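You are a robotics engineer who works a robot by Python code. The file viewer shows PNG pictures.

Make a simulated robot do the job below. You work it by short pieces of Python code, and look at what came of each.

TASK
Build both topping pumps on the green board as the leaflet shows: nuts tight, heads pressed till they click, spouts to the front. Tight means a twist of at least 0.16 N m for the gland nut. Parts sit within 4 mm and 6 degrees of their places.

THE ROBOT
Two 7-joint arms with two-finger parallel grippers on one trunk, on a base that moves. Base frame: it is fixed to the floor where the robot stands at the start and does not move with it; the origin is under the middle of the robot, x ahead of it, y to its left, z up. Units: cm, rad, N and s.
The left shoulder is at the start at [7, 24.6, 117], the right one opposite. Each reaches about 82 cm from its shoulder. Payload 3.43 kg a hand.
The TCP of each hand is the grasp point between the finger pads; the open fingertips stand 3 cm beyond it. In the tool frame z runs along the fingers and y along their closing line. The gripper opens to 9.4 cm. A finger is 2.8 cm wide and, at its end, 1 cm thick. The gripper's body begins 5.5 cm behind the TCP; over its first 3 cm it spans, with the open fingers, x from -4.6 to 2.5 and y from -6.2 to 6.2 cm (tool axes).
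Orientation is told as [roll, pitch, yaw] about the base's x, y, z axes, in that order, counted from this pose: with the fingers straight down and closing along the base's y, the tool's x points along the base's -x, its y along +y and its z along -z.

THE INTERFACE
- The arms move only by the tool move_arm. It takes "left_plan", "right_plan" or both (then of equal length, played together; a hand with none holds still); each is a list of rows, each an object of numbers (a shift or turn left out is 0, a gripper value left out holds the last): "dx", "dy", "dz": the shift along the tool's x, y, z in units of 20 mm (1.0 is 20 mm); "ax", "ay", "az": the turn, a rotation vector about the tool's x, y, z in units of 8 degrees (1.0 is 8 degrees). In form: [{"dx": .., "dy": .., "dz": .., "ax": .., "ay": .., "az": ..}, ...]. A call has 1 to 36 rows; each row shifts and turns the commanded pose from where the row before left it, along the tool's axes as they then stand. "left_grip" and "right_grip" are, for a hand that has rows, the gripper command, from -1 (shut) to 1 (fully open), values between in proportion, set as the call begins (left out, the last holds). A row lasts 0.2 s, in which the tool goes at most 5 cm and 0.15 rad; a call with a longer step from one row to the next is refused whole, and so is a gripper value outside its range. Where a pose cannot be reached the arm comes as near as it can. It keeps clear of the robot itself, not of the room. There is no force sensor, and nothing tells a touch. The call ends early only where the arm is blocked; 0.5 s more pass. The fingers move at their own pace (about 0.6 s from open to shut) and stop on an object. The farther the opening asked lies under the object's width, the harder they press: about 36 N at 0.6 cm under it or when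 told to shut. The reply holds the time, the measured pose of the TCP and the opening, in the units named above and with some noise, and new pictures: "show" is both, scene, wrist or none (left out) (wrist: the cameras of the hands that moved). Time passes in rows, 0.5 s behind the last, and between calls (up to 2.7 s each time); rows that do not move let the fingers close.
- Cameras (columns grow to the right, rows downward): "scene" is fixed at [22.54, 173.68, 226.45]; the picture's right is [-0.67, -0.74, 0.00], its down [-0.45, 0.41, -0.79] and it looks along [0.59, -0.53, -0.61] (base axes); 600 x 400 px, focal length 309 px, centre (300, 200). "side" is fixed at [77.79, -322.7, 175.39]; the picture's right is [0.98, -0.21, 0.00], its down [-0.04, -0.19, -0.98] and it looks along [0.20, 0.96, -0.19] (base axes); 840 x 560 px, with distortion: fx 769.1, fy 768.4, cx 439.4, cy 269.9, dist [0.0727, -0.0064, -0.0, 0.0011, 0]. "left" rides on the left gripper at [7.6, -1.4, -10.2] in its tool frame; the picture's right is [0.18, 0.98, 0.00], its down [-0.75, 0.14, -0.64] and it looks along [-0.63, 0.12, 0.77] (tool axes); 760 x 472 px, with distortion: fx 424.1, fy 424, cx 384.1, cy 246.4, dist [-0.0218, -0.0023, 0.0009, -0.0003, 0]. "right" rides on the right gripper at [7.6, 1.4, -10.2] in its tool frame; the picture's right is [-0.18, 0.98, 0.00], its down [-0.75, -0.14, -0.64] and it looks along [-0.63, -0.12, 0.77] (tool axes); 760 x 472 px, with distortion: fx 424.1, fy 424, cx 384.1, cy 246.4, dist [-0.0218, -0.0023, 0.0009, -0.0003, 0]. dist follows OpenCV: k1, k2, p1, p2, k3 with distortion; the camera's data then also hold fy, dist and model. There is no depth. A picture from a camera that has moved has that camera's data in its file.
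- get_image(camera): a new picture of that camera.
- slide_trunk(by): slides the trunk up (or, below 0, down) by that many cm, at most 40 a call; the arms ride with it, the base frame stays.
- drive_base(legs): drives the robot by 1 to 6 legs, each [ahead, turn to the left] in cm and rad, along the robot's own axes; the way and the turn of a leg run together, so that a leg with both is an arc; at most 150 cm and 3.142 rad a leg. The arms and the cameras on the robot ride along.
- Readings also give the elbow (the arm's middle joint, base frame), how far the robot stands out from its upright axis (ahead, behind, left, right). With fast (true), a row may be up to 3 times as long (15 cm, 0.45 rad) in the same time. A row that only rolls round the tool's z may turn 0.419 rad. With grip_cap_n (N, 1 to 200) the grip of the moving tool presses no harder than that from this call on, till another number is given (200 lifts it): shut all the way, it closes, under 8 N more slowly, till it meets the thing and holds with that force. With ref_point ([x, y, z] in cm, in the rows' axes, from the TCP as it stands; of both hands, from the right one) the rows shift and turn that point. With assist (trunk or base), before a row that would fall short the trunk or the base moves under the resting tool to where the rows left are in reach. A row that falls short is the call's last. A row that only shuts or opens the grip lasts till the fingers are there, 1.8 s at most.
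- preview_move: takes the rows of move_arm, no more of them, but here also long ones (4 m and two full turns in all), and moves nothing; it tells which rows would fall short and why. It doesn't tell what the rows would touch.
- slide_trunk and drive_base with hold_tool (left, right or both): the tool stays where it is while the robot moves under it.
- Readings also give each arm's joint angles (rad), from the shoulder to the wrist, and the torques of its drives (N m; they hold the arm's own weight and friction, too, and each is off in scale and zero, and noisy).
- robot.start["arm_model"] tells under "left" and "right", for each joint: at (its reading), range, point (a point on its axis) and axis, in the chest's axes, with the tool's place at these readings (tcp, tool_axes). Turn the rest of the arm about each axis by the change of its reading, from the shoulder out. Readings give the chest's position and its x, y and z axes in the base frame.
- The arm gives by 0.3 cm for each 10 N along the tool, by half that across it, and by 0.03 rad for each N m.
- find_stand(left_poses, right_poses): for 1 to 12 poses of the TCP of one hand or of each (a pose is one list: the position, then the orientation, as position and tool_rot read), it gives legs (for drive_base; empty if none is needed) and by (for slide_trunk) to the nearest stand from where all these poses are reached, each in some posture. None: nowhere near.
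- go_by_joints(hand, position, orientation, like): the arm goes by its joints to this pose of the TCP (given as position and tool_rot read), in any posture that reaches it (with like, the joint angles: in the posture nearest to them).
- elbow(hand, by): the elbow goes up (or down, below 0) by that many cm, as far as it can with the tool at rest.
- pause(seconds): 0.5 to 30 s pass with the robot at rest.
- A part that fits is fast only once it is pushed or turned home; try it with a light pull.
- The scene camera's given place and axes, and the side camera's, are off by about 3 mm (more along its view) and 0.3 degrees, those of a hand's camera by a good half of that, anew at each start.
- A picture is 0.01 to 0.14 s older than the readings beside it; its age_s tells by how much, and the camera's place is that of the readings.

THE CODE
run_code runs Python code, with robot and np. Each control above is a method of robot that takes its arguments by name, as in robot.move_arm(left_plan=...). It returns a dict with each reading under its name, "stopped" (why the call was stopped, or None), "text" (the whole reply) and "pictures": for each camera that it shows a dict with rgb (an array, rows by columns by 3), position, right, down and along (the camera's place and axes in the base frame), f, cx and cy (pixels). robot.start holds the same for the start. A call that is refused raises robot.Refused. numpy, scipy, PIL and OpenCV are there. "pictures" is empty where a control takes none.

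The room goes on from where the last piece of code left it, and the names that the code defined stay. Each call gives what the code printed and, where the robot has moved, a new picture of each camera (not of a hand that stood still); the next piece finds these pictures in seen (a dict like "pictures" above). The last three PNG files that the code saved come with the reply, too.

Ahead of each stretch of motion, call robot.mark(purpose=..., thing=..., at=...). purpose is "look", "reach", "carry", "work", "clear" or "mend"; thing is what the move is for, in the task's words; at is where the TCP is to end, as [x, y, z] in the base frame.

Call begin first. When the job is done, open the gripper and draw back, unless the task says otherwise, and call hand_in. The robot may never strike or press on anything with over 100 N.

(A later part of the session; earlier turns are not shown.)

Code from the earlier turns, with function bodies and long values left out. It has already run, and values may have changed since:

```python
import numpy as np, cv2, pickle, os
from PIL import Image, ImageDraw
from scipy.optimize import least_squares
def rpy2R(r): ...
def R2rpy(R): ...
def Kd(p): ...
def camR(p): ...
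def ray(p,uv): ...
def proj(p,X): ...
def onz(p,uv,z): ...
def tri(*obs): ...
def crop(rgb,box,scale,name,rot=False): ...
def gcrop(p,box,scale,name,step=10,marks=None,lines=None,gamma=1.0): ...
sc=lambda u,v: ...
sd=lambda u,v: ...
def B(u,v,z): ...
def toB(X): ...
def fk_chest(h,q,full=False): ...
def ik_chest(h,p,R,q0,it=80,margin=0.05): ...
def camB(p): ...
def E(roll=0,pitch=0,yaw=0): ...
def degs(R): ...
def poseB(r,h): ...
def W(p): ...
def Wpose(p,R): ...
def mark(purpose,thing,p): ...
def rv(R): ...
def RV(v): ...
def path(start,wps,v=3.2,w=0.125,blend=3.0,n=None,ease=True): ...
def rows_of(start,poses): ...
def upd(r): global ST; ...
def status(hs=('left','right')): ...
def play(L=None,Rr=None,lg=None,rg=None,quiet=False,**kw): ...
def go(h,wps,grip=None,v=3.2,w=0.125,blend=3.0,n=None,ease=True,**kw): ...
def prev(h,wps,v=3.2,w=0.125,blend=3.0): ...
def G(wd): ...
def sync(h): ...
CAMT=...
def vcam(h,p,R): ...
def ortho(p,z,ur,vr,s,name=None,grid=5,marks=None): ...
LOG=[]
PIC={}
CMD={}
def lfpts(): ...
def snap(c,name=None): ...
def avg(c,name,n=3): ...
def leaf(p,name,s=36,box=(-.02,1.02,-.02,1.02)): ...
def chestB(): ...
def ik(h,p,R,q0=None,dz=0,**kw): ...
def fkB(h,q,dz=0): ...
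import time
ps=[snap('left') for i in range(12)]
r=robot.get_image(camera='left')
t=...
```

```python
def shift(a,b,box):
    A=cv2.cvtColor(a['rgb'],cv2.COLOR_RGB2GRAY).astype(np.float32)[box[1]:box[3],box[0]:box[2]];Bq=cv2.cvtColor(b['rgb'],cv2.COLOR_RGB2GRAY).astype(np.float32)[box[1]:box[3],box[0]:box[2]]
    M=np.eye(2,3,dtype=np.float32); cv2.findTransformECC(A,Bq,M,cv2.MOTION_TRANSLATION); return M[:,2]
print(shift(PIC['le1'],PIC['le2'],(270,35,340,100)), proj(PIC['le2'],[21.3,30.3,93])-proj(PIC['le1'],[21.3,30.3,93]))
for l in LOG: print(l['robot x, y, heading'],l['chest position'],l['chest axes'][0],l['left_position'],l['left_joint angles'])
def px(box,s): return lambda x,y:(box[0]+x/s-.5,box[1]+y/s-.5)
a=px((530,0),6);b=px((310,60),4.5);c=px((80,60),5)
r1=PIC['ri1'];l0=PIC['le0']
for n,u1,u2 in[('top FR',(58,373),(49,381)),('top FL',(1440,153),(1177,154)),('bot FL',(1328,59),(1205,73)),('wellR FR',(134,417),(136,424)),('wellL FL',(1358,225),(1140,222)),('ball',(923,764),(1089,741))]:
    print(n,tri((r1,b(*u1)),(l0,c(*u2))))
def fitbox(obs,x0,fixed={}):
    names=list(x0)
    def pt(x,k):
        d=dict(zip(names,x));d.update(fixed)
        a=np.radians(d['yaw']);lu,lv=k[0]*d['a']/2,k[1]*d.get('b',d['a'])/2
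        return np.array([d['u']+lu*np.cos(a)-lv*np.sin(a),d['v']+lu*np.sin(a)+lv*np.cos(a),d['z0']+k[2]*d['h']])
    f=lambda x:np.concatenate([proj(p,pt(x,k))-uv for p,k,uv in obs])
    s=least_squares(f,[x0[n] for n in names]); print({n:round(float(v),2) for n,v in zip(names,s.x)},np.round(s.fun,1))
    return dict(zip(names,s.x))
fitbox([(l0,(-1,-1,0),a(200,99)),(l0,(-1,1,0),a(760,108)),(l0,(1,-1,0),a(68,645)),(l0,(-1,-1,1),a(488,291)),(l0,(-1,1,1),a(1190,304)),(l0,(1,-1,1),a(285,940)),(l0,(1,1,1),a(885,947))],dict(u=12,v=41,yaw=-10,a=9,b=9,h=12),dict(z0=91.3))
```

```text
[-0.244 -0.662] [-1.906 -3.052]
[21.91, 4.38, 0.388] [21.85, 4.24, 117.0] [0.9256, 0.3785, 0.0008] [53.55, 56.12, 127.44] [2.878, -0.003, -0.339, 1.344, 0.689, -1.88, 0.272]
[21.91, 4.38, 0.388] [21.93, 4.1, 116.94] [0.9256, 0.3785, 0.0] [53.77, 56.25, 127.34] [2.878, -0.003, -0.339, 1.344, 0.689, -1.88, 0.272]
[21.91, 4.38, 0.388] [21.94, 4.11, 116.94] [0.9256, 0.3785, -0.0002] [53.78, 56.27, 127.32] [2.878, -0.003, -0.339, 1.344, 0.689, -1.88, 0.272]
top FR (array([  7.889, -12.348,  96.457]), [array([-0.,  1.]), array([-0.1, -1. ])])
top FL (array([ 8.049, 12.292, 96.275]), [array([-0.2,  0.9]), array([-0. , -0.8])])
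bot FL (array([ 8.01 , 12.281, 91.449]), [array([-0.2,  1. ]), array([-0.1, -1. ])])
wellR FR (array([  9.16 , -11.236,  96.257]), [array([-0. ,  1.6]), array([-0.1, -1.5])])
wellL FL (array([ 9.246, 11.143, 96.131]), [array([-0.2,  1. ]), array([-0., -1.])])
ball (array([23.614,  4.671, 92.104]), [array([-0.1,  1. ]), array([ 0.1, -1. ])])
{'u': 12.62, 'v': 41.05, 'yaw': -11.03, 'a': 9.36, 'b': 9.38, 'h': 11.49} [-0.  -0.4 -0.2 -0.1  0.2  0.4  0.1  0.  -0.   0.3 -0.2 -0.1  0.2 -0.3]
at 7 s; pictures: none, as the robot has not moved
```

```python
J=fitbox([(r1,(-1,1,0),(319.8,222.6)),(r1,(-1,1,1),(304.5,300.5)),(l0,(-1,1,0),(66,200.5)),(l0,(-1,1,1),(8.5,257)),(PIC['sc0'],(1,1,0),sc(408,390)),(PIC['sc0'],(-1,1,0),sc(483,428)),(PIC['sc0'],(1,-1,1),sc(467,281)),(PIC['sc0'],(-1,-1,1),sc(549,310)),(r1,(-1,0.1,0),(275,221))],dict(u=22,v=-22,yaw=-16),dict(z0=91.3,a=9.4,h=11.5))
def Rz2(a): a=np.radians(a); return np.array([[np.cos(a),-np.sin(a),0],[np.sin(a),np.cos(a),0],[0,0,1]])
gR=np.array([J['u'],J['v'],111])+Rz2(J['yaw'])@[0,-4.55,0]; print(gR)
qn=np.array(ST['right_joint angles'])
qt,e=ik('right',gR,E(0,0,J['yaw']),[2.5,0.3,0.5,1.5,0.0,-1.5,1.0]); print(qt,e)
for t in np.linspace(0,1,11):
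    p,R,pts,_=fkB('right',qn+t*(qt-qn)); print(np.round(p,1),np.round(p+3*R[:,2],1),np.round(p+R@[7.6,1.4,-10.2],1),np.round(degs(R)))
```

```text
{'u': 23.26, 'v': -22.12, 'yaw': 16.74} [-28.  -11.3 -34.5 -13.3  44.3  -7.2  50.3  -6.4   1.1   5.    3.3   0.2  -6.6   0.9  -5.5  -2.5 -14.6   4.4]
[ 24.566 -26.477 111.   ]
[ 2.411  0.461  0.514  1.29  -0.202 -1.615  0.514] 6.284486198942768e-05
[ 28.1 -22.2 121.9] [ 30.3 -22.2 119.9] [ 15.5 -20.8 123.4] [  0. -47.  -0.]
[ 32.4 -21.6 125.1] [ 35.  -21.5 123.7] [ 19.8 -20.  123.4] [ 11. -61. -10.]
[ 35.  -19.8 128. ] [ 37.8 -19.4 127.1] [ 22.9 -18.9 124. ] [ 33. -70. -25.]
[ 36.  -17.1 129.8] [ 38.8 -16.2 129.4] [ 24.5 -17.6 124.3] [ 58. -74. -41.]
[ 35.7 -14.1 129.9] [ 38.3 -12.6 129.6] [ 24.6 -16.5 124.1] [ 68. -74. -40.]
[ 34.5 -11.5 128.1] [ 36.7  -9.6 127.6] [ 23.7 -16.2 123. ] [ 60. -71. -20.]
[ 32.6 -10.3 124.6] [ 34.4  -8.1 123.7] [ 22.1 -17.1 121.6] [ 45. -63.   3.]
[ 30.4 -11.1 120.1] [ 31.7  -8.9 118.5] [ 20.4 -19.  120.4] [ 34. -49.  17.]
[ 28.2 -14.3 115.6] [ 29.1 -12.5 113.3] [ 18.8 -21.8 119.8] [ 25. -32.  24.]
[ 26.3 -19.6 112.2] [ 26.6 -18.6 109.4] [ 17.6 -24.7 120.2] [ 15. -15.  23.]
[ 24.6 -26.5 111. ] [ 24.6 -26.5 108. ] [ 16.9 -27.3 121.2] [ 0. -0. 17.]
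at 7 s; pictures: none, as the robot has not moved
```

```python
J=fitbox([(r1,(-1,1,0),(319.8,222.6)),(r1,(-1,1,1),(304.5,300.5)),(l0,(-1,-1,0),(66,200.5)),(l0,(-1,-1,1),(8.5,257)),(PIC['sc0'],(1,1,0),sc(408,390)),(PIC['sc0'],(-1,1,0),sc(483,428)),(PIC['sc0'],(1,-1,1),sc(467,281)),(PIC['sc0'],(-1,-1,1),sc(549,310))],dict(u=22,v=-22,yaw=-16),dict(z0=91.3,a=9.4,h=11.5))
gR=np.array([J['u'],J['v'],111])+Rz2(J['yaw'])@[0,-4.55,0]; print(gR)
qt,e=ik('right',gR,E(0,0,J['yaw']),[2.5,0.3,0.5,1.5,0.0,-1.5,1.0]); print(qt,e)
for t in np.linspace(0,1,11):
    p,R,pts,_=fkB('right',qn+t*(qt-qn)); print(np.round(p,1),np.round(p+3*R[:,2],1),np.round(p+R@[7.6,1.4,-10.2],1),np.round(degs(R)))
```

```text
{'u': 22.89, 'v': -22.15, 'yaw': -14.52} [ 0.1  0.8  0.7 -0.5 -0.4 -0.5 -1.3  0.5 -1.6  1.8 -0.6  1.5 -1.6 -0.  -1.3  0.8]
[ 21.751 -26.55  111.   ]
[ 2.558  0.409  0.346  1.447 -0.119 -1.493  0.975] 2.923743049588297e-06
[ 28.1 -22.2 121.9] [ 30.3 -22.2 119.9] [ 15.5 -20.8 123.4] [  0. -47.  -0.]
[ 31.9 -21.4 124.6] [ 34.5 -21.3 123.2] [ 19.4 -19.5 123.3] [ 14. -60. -14.]
[ 34.2 -19.5 127.1] [ 37.1 -19.1 126.1] [ 22.  -17.9 123.7] [ 39. -66. -33.]
[ 35.1 -16.7 128.5] [ 37.9 -15.8 128. ] [ 23.2 -16.2 124. ] [ 62. -66. -47.]
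[ 34.7 -13.7 128.4] [ 37.3 -12.3 128. ] [ 22.8 -14.9 123.9] [ 70. -63. -44.]
[ 33.3 -11.3 126.6] [ 35.6  -9.5 126. ] [ 21.4 -14.4 123.2] [ 67. -57. -31.]
[ 31.3 -10.2 123.3] [ 33.1  -8.1 122.2] [ 19.5 -15.  122.2] [ 57. -48. -16.]
[ 28.9 -11.1 119.1] [ 30.2  -9.1 117.4] [ 17.5 -16.6 121.4] [ 46. -35.  -5.]
[ 26.4 -14.3 114.9] [ 27.3 -12.7 112.6] [ 16.  -18.7 121. ] [ 34. -20.  -1.]
[ 24.  -19.7 111.9] [ 24.4 -18.7 109.1] [ 15.1 -21.  121. ] [19. -7. -4.]
[ 21.8 -26.5 111. ] [ 21.8 -26.5 108. ] [ 14.7 -23.3 121.2] [  0.  -0. -15.]
at 7 s; pictures: none, as the robot has not moved
```

```python
mark("reach","strawberry jar",gR)
wp=Wpose(gR,E(0,0,J['yaw']))
r=robot.go_by_joints(hand='right',position=wp[:3],orientation=wp[3:],like=[float(x) for x in qt]); upd(r); CMD['right']=(gR.copy(),E(0,0,J['yaw'])); status(['right'])
gL=np.array([12.62,41.05,111])+Rz2(-11.03)@[0,4.55,0]
mark("reach","chocolate jar",gL)
go('left',[(gL,E(0,0,-11.0))],grip=G(5))
snap('left','jl');snap('right','jr')
def boxl(u,v,yaw,a,b,z):
    return np.array([[u,v,z]+Rz2(yaw)@[sx*a/2,sy*b/2,0] for sx,sy in[(-1,-1),(-1,1),(1,1),(1,-1),(-1,-1)]])
def dense(L,n=8): return np.concatenate([np.linspace(a,b,n) for a,b in zip(L,L[1:])])
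def over(p,Ls,name,box=(0,0,760,350),s=2,step=20,marks=None,gamma=1.0):
    return gcrop(p,box,s,name,step,lines=[proj(p,dense(L) if len(L)<12 else L) for L in Ls],marks=marks,gamma=gamma)
over(PIC['jl'],[boxl(12.62,41.05,-11.03,9.4,9.4,z) for z in(91.3,102.8)],'a.png')
over(PIC['jr'],[boxl(J['u'],J['v'],J['yaw'],9.4,9.4,z) for z in(91.3,102.8)],'b.png')
```

```text
right p [ 21.83 -26.5  111.01] rpy [  0.2   0.1 -14.4] w 9.4 err [0.08 0.05 0.01] [ 0.2 -0.   0.1] 
   q [2.567, 0.393, 0.316, 1.45, -0.094, -1.478, 0.949] tq [11.36, -1.24, 3.82, -7.58, 0.02, -0.03, 0.03]
left p [ 13.68  45.5  110.89] rpy [ -0.1  -0.2 -11.2] w 4.98 err [ 0.19 -0.02 -0.11] [-0.1 -0.2 -0.2] 
   q [2.751, 0.183, -0.401, 1.599, 0.363, -1.307, -0.278] tq [13.28, -6.78, 0.78, -7.37, 0.0, -0.06, -0.01]
at 13 s; pictures: scene, right, left, side, a.png, b.png
```

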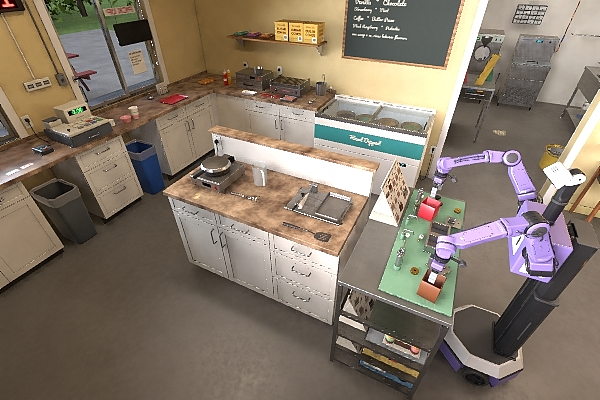

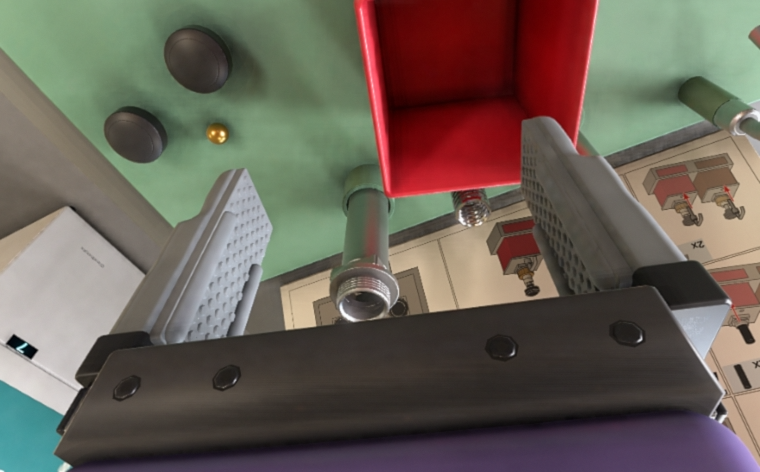

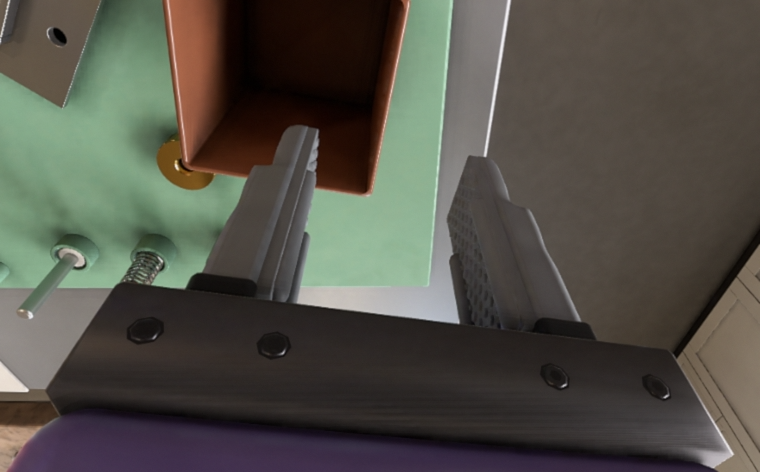

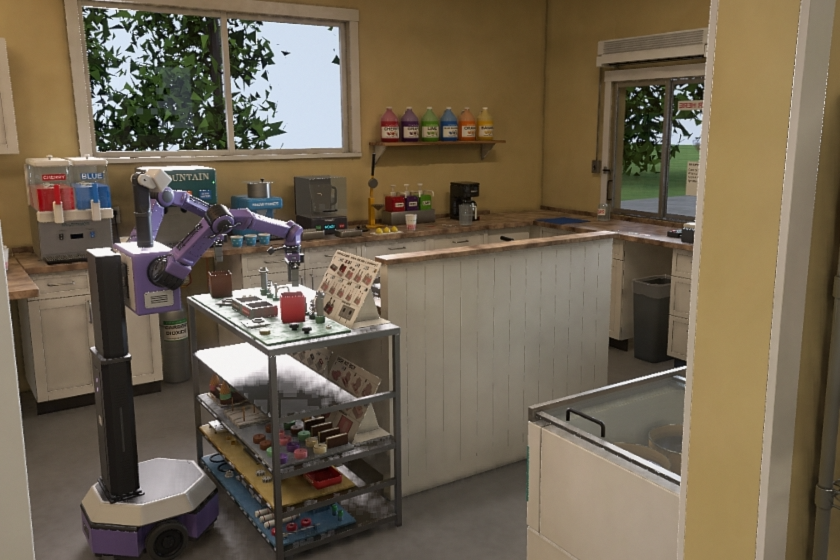

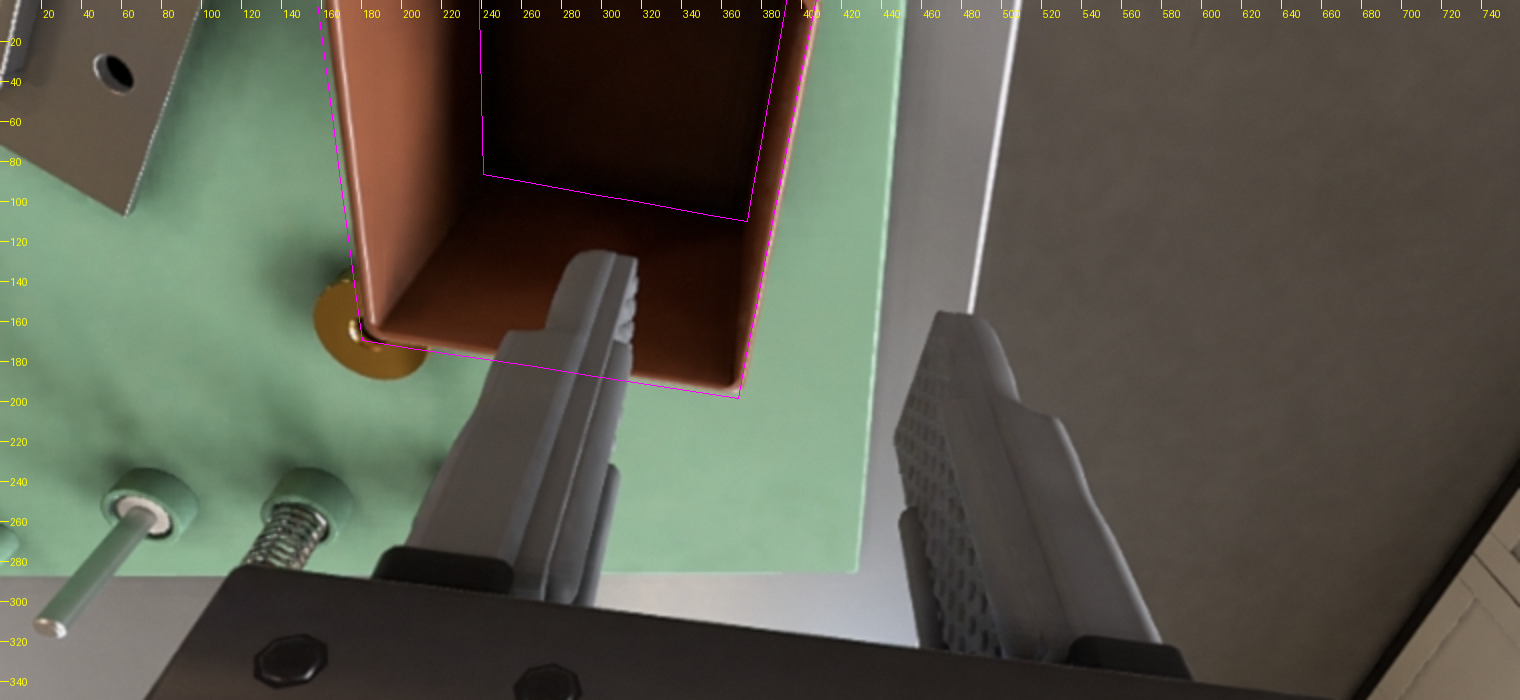

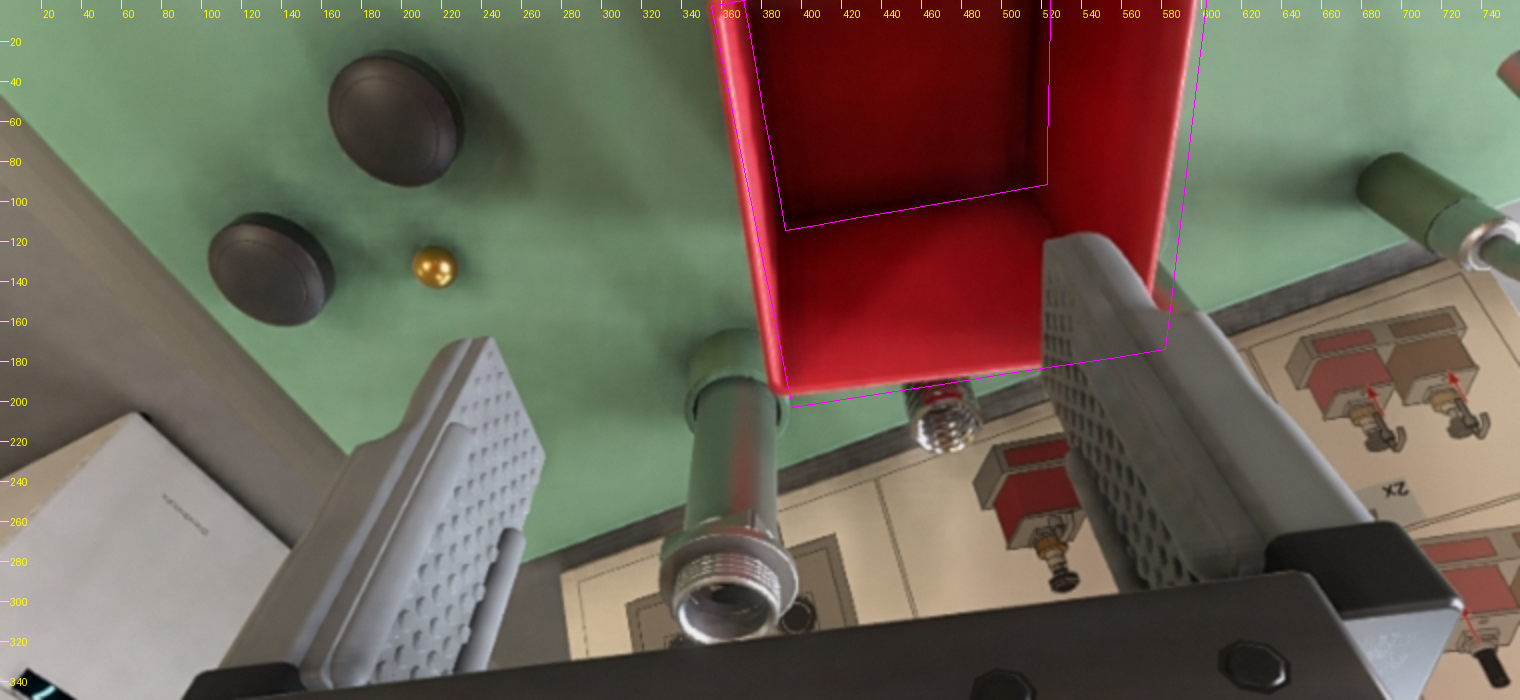

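```python
h2=px((0,0),2)
for n,pts in(('jl',[(330,3),(361,337),(742,395),(820,5)]),('jr',[(710,3),(772,398),(1040,369),(1157,270),(1203,3)])):
    for z in(102.8,):
        X=onz(PIC[n],np.array([h2(*q) for q in pts]),z); t,R=CMD[PIC[n]['cam']]; print(n,X,'\n',((X-t)@R)); 
over(PIC['jr'],[],'a.png',box=(310,150,430,330),s=6,step=10)
for n in('jl','jr'):
    p=PIC[n];t,R=p['cmd']; print(n,R.T@(p['position']-t),np.degrees(rv((camR(p)@R).T@CAMT[p['cam']][1])), fkB(p['cam'],ST[p['cam']+'_joint angles'])[0]-t)
```

```text
jl [[  8.955  37.213 102.8  ]
 [ 16.232  35.542 102.8  ]
 [ 18.025  44.867 102.8  ]
 [  9.12   46.614 102.8  ]] 
 [[ 2.868 -9.016  8.2  ]
 [-4.594 -9.268  8.2  ]
 [-4.575  0.228  8.2  ]
 [ 4.499  0.244  8.2  ]]
jr [[ 17.096 -25.509 102.8  ]
 [ 25.78  -28.239 102.8  ]
 [ 27.85  -21.747 102.8  ]
 [ 26.349 -18.617 102.8  ]
 [ 21.062 -16.889 102.8  ]] 
 [[ 4.767 -0.159  8.2  ]
 [-4.324 -0.625  8.2  ]
 [-4.7    6.178  8.2  ]
 [-2.463  8.833  8.2  ]
 [ 3.089  9.179  8.2  ]]
jl [  7.495  -1.286 -10.13 ] [-0.024 -0.278  0.09 ] [ 0.162 -0.082 -0.055]
jr [  7.576   1.494 -10.2  ] [-0.066  0.136 -0.083] [-0.089 -0.144 -0.083]
at 13 s; pictures: a.png
```

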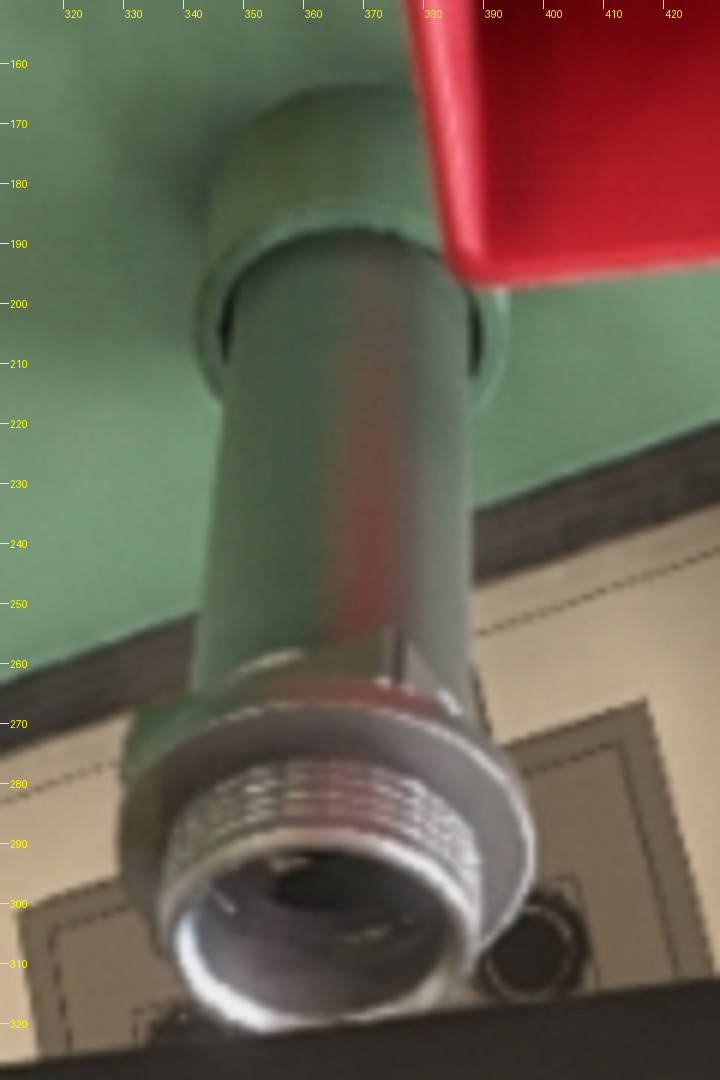

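```python
a=ortho(PIC['ri1'],96.3,(5,23),(-15,15),40,None,grid=1);b=ortho(PIC['le0'],96.3,(5,23),(-15,15),40,None,grid=1)
Image.fromarray(np.vstack([np.array(a),np.array(b)])).save('a.png')
def go2(wl,wr,lg=None,rg=None,v=3.2,w=0.125,blend=3.0,**kw):
    L=path(CMD['left'],wl,v,w,blend);Rr=path(CMD['right'],wr,v,w,blend); n=max(len(L),len(Rr))
    return play(L=path(CMD['left'],wl,v,w,blend,n=n),Rr=path(CMD['right'],wr,v,w,blend,n=n),lg=lg,rg=rg,**kw)
def grip(lg=None,rg=None,**kw):
    return play(L=[CMD['left']] if lg is not None else None,Rr=[CMD['right']] if rg is not None else None,lg=lg,rg=rg,**kw)
pl=np.array([13.39,45.61,102.0]);pr=np.array([21.35,-26.67,102.0])
mark("reach","jars",pl)
go2([(pl,E(0,0,-11.2))],[(pr,E(0,0,-17.7))],lg=G(3),rg=G(3),v=2.2)
grip(-1,-1)
snap('left','jl2');snap('right','jr2')
```

```text
left p [ 13.54  45.72 101.99] rpy [ -0.1  -0.1 -11.1] w 2.99 err [ 0.15  0.11 -0.01] [-0.1 -0.1  0.1] 
   q [2.609, 0.216, -0.394, 1.684, 0.312, -1.038, -0.396] tq [14.52, -5.94, 0.1, -6.6, -0.14, 0.02, -0.1]
right p [ 21.47 -26.66 102.  ] rpy [  0.1   0.3 -17.5] w 2.96 err [0.12 0.01 0.  ] [0.2 0.3 0.2] 
   q [2.45, 0.398, 0.279, 1.545, -0.229, -1.218, 0.939] tq [11.79, -1.37, 3.43, -6.35, -0.02, 0.08, -0.01]
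left p [ 13.53  45.7  101.99] rpy [ -0.1  -0.1 -11.1] w 0.7 err [ 0.14  0.09 -0.01] [-0.1 -0.1  0.1] 
   q [2.609, 0.218, -0.394, 1.684, 0.312, -1.037, -0.396] tq [14.82, -6.17, 0.38, -6.79, -0.16, 0.09, -0.1]
right p [ 21.26 -26.76 101.87] rpy [ -0.3   0.1 -17.5] w 0.71 err [-0.09 -0.09 -0.13] [-0.3  0.2  0.2] 
   q [2.454, 0.394, 0.276, 1.553, -0.236, -1.211, 0.942] tq [11.9, -1.3, 3.61, -7.09, 0.02, -0.06, 0.01]
at 16 s; pictures: scene, right, left, side, a.png
```

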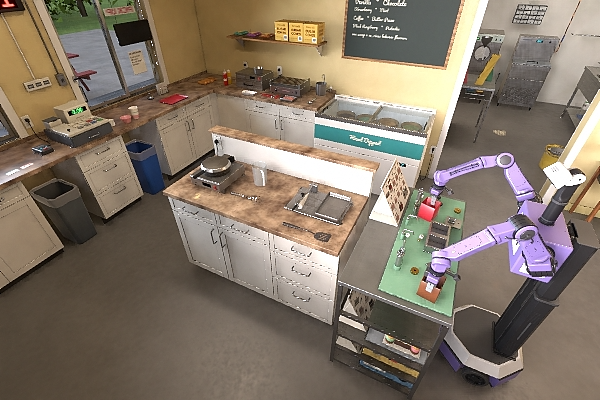

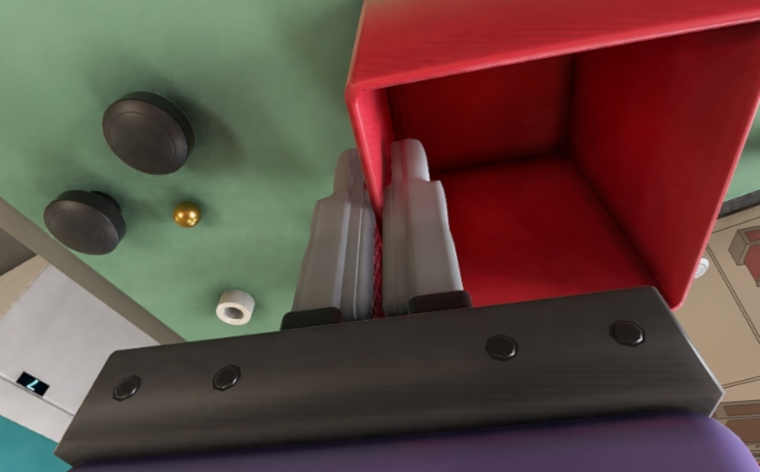

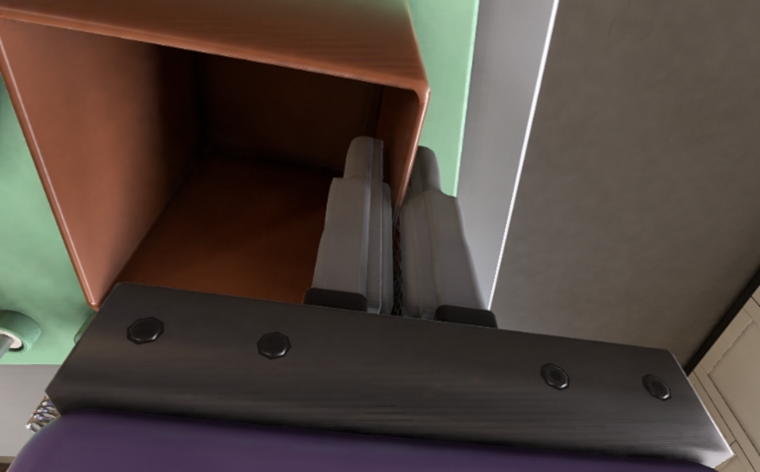

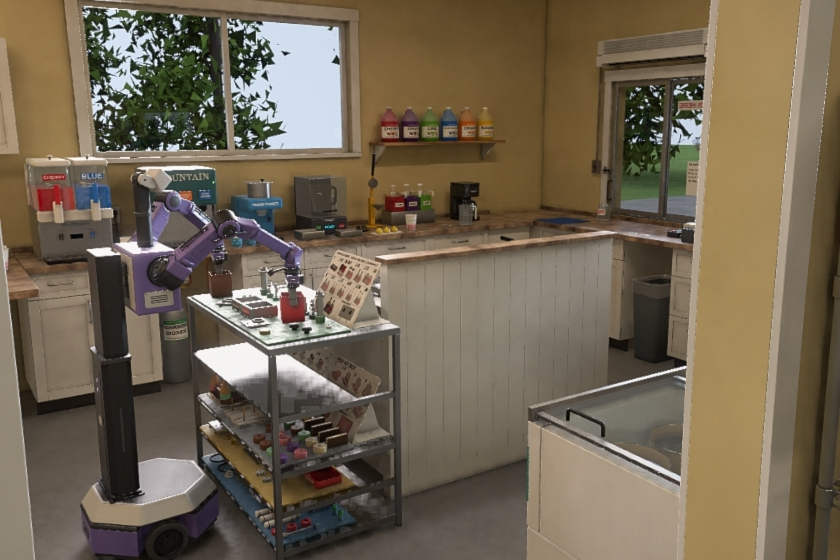

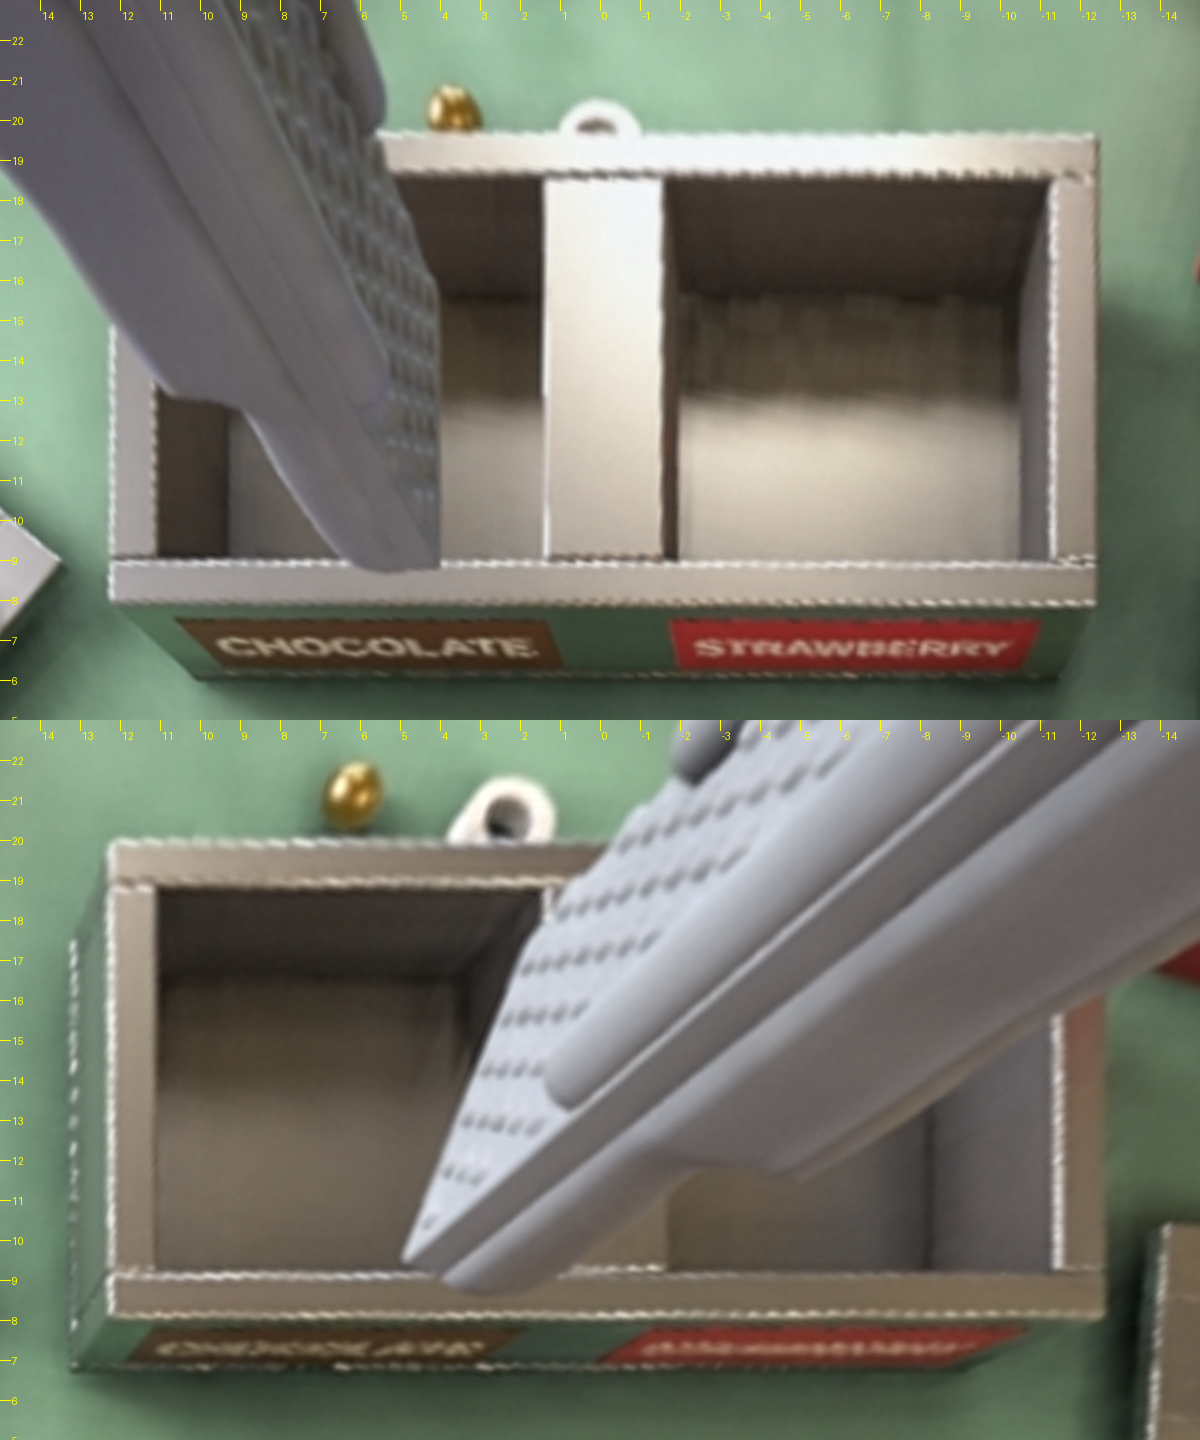

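```python
hl=np.array([13.95,10.8,107.9]);hr=np.array([13.95,-10.95,107.9])
mark("carry","jars",hl)
go2([(pl+[0,0,7.5],E(0,0,-11.2)),(hl+[0,3,1.6],E()),(hl,E())],[(pr+[-1,0,7.5],E(0,0,-17.7)),(hr+[0,-2,1.6],E()),(hr,E())],v=3.0,blend=[3,2])
snap('left','jl3');snap('right','jr3')
def rail(z=96.3,du=0,dv=0):
    return [boxl(13.95+du,-.07+dv,0,11.8,24.7,z),boxl(13.95+du,6.25+dv,0,9.7,9.7,z),boxl(13.95+du,-6.4+dv,0,9.7,9.7,z)]
for n,f in(('jl3','a.png'),('jr3','b.png')):
    over(PIC[n],rail()+[boxl(13.95,v,0,9.4,9.4,z) for v in(6.25,-6.4) for z in(97.2,108.7)],f,gamma=.8)
```

```text
left p [ 13.93  10.9  108.03] rpy [0.1 0.2 0.1] w 0.7 err [-0.02  0.1   0.13] [0.1 0.2 0.1] 
   q [2.756, -0.159, 0.305, 1.716, 0.36, -1.19, 0.641] tq [14.69, 5.18, 0.5, -7.82, -0.11, 0.12, -0.03]
right p [ 13.94 -10.96 108.  ] rpy [-0.1  0.  -0.2] w 0.71 err [-0.01 -0.01  0.1 ] [-0.1  0.  -0.2] 
   q [2.649, 0.216, 0.524, 1.775, -0.129, -1.255, 1.004] tq [10.83, 2.24, 3.43, -7.9, 0.12, -0.04, 0.0]
at 20 s; pictures: scene, right, left, side, a.png, b.png
```

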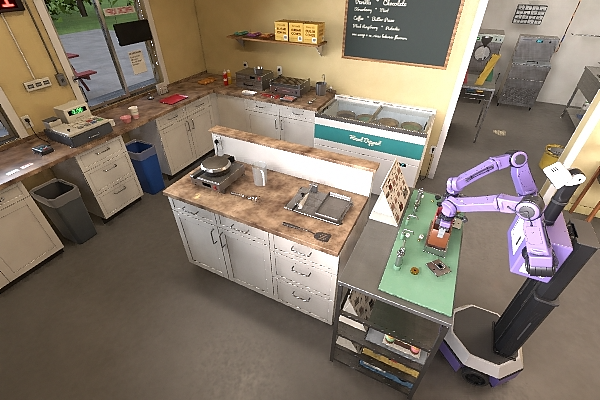

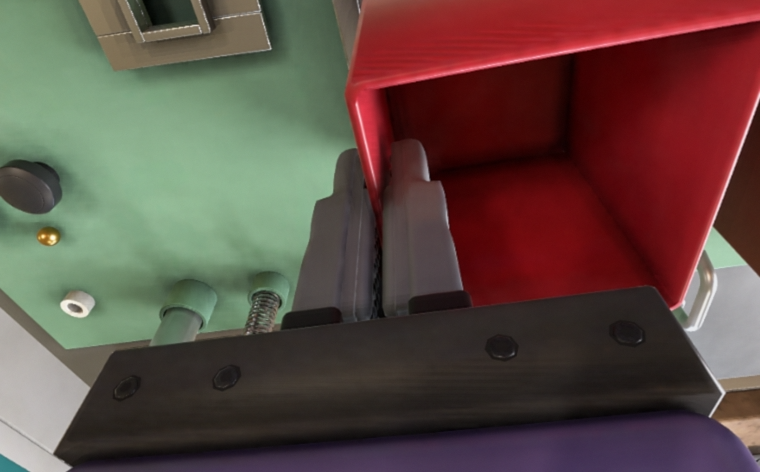

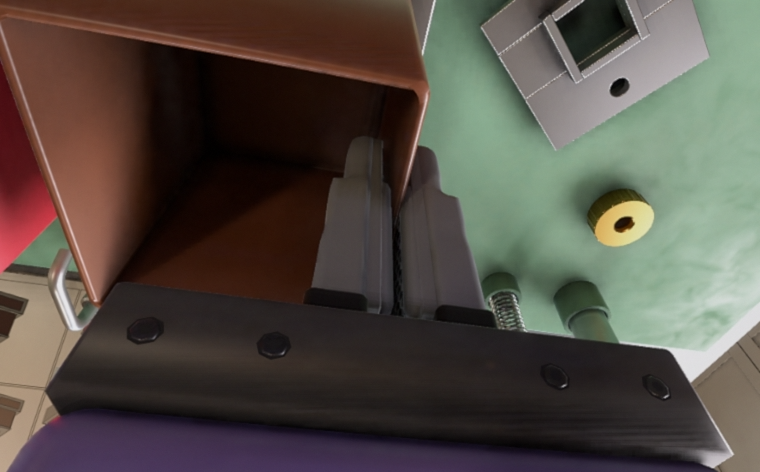

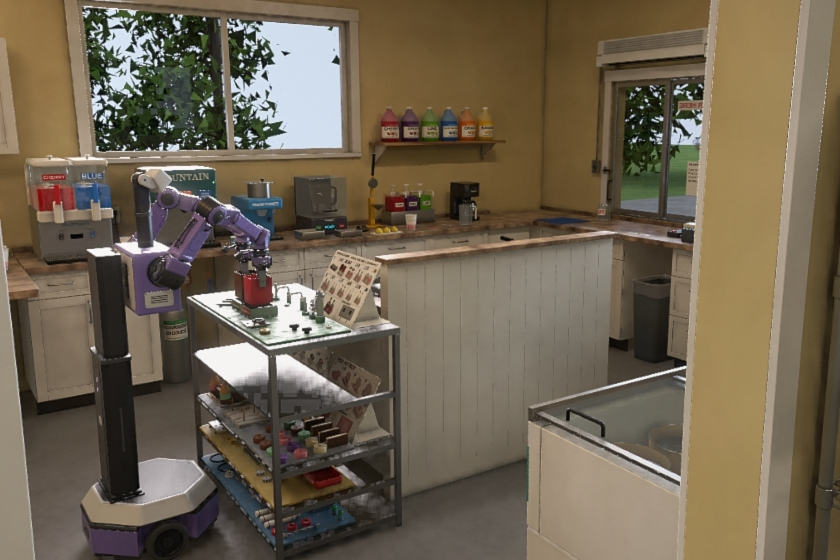

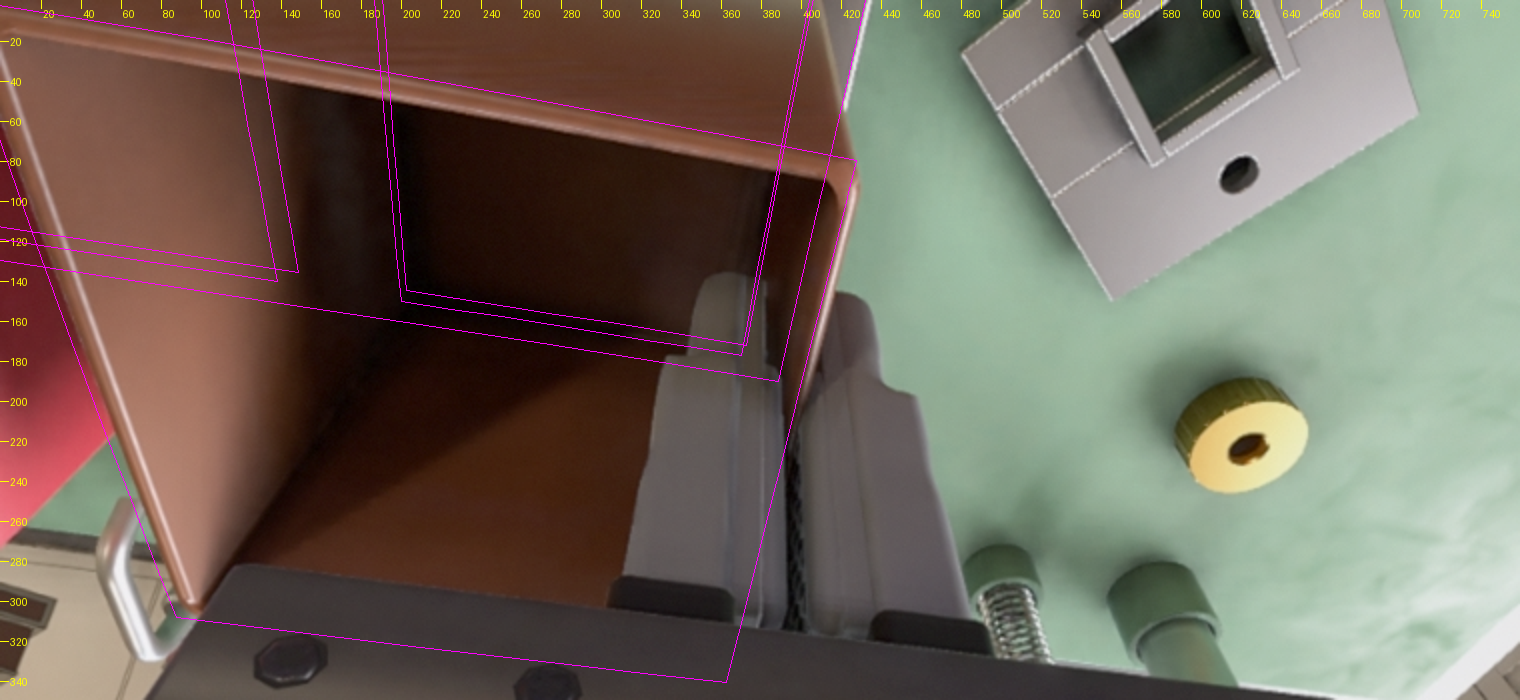

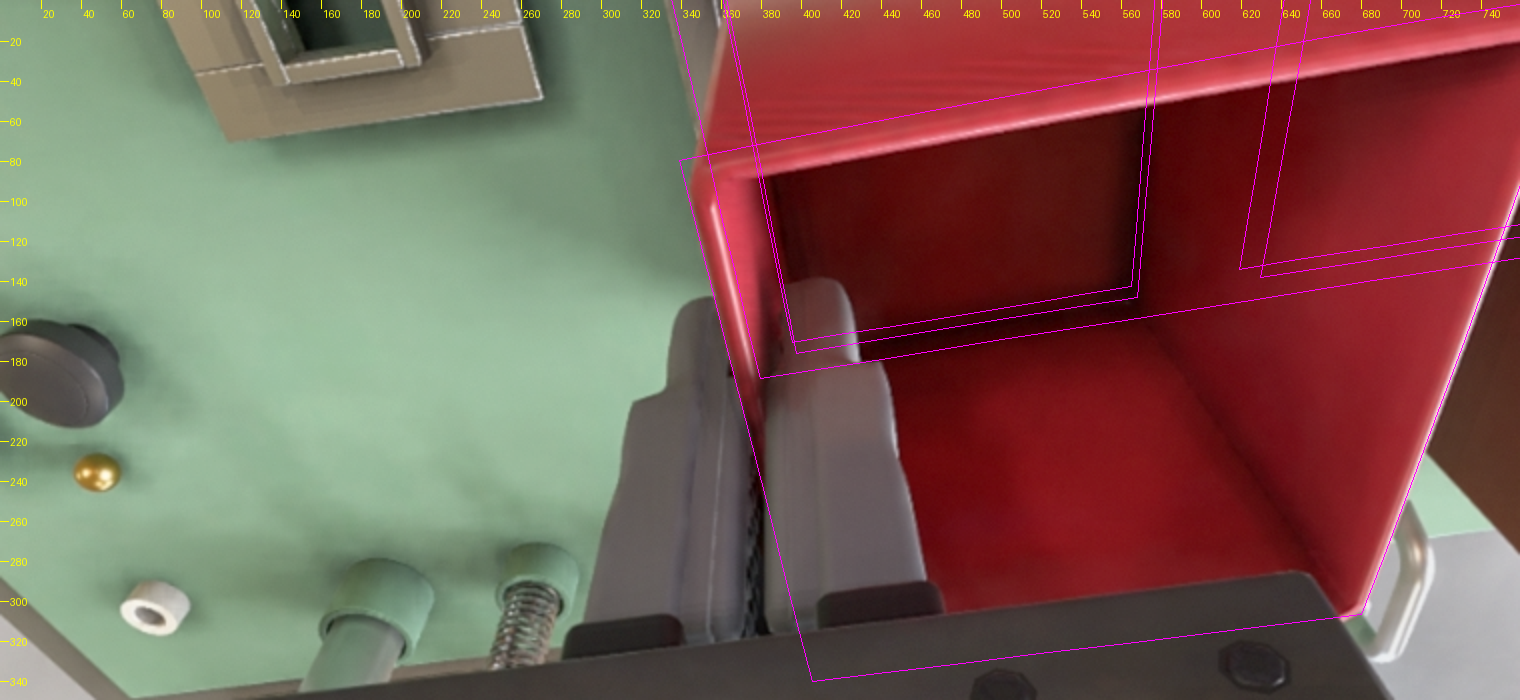

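```python
a=ortho(PIC['jl3'],108.75,(8,20),(0,13),55,None,grid=1);b=ortho(PIC['jr3'],108.75,(8,20),(-13,0),55,None,grid=1)
Image.fromarray(np.hstack([np.array(a),np.array(b)])).save('a.png')
for n,pts in(('jl3',[(868,3),(846,110)]),('jr3',[(667,3),(697,130)])):
    print(n,onz(PIC[n],np.array([h2(*q) for q in pts]),96.3))
def camerr(n):
    p=PIC[n];t,R=p['cmd']; h=p['cam']; c=vcam(h,t,R); print(n,'cam-cmd',p['position']-c['position'],np.degrees(rv(camR(p).T@camR(c))))
camerr('jl3');camerr('jr3')
for h in CMD: print(fkB(h,ST[h+'_joint angles'])[0]-CMD[h][0])
```

```text
jl3 [[ 9.492 12.344 96.3  ]
 [11.863 12.409 96.3  ]]
jr3 [[  9.536 -12.537  96.3  ]
 [ 12.406 -12.54   96.3  ]]
jl3 cam-cmd [-0.003 -0.009  0.18 ] [0.131 0.226 0.034]
jr3 cam-cmd [-0.023  0.039  0.16 ] [-0.108 -0.001 -0.235]
[-0.02  -0.115  0.04 ]
[-0.192 -0.161  0.12 ]
at 20 s; pictures: a.png
```

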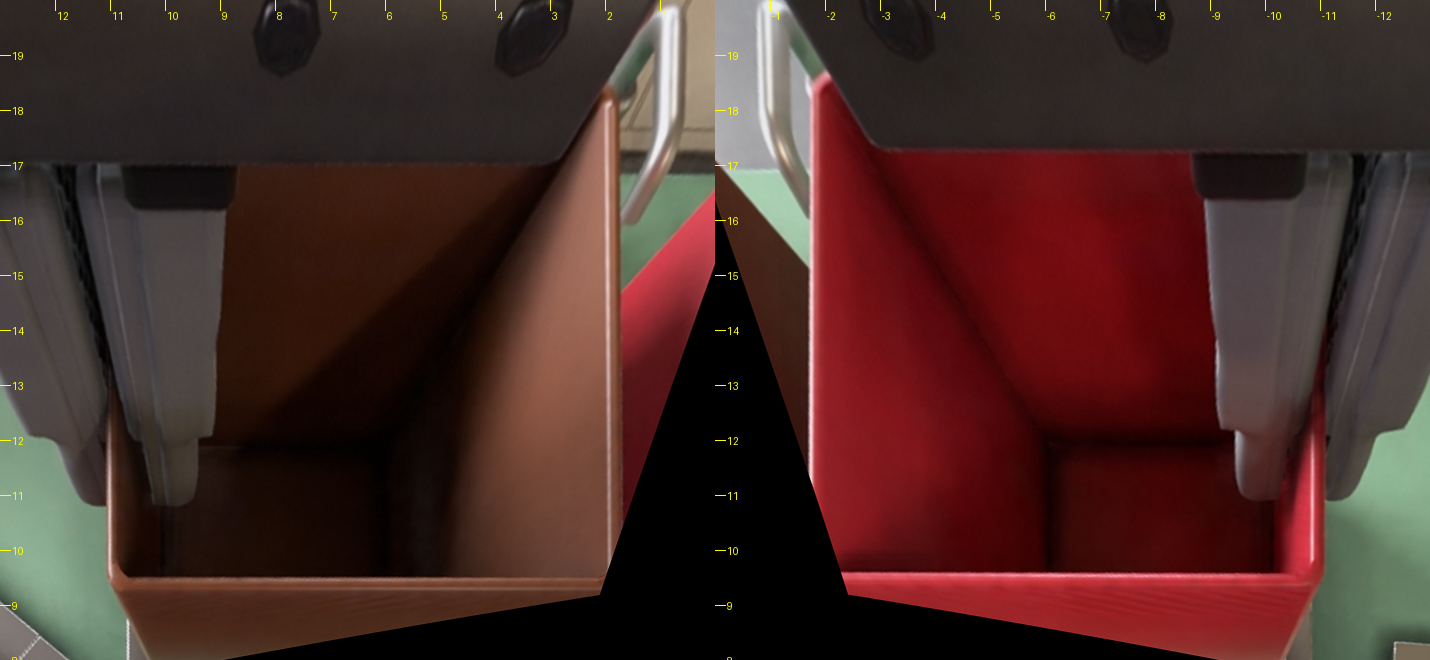

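```python
hl=np.array([14.02,10.75,106.2]);hr=np.array([13.82,-11.05,106.2])
mark("carry","jars",[14.02,10.75,102.5])
go2([(hl+[0,0,1.2],E()),(hl,E())],[(hr+[0,0,1.2],E()),(hr,E())],v=0.7,blend=0.3)
snap('left','jl4');snap('right','jr4')
print(shift(PIC['jl3'],PIC['jl4'],(200,30,420,110)),shift(PIC['jr3'],PIC['jr4'],(360,30,560,110)))
```

```text
left p [ 13.99  10.89 106.87] rpy [-0.2 -0.6 -0.1] w 0.7 err [-0.03  0.14  0.67] [-0.2 -0.6 -0.1] 
   q [2.737, -0.164, 0.3, 1.726, 0.344, -1.14, 0.618] tq [7.94, 2.11, -0.38, -4.27, -0.26, 0.57, -0.02]
right p [ 13.78 -10.99 106.37] rpy [-0.1 -0.4 -0.3] w 0.71 err [-0.04  0.06  0.17] [-0.1 -0.4 -0.3] 
   q [2.623, 0.206, 0.51, 1.792, -0.166, -1.192, 0.991] tq [10.47, 1.78, 3.36, -5.71, 0.29, -0.11, 0.02]
[-0.251  0.157] [-0.632  0.075]
at 21 s; pictures: scene, right, left, side
```

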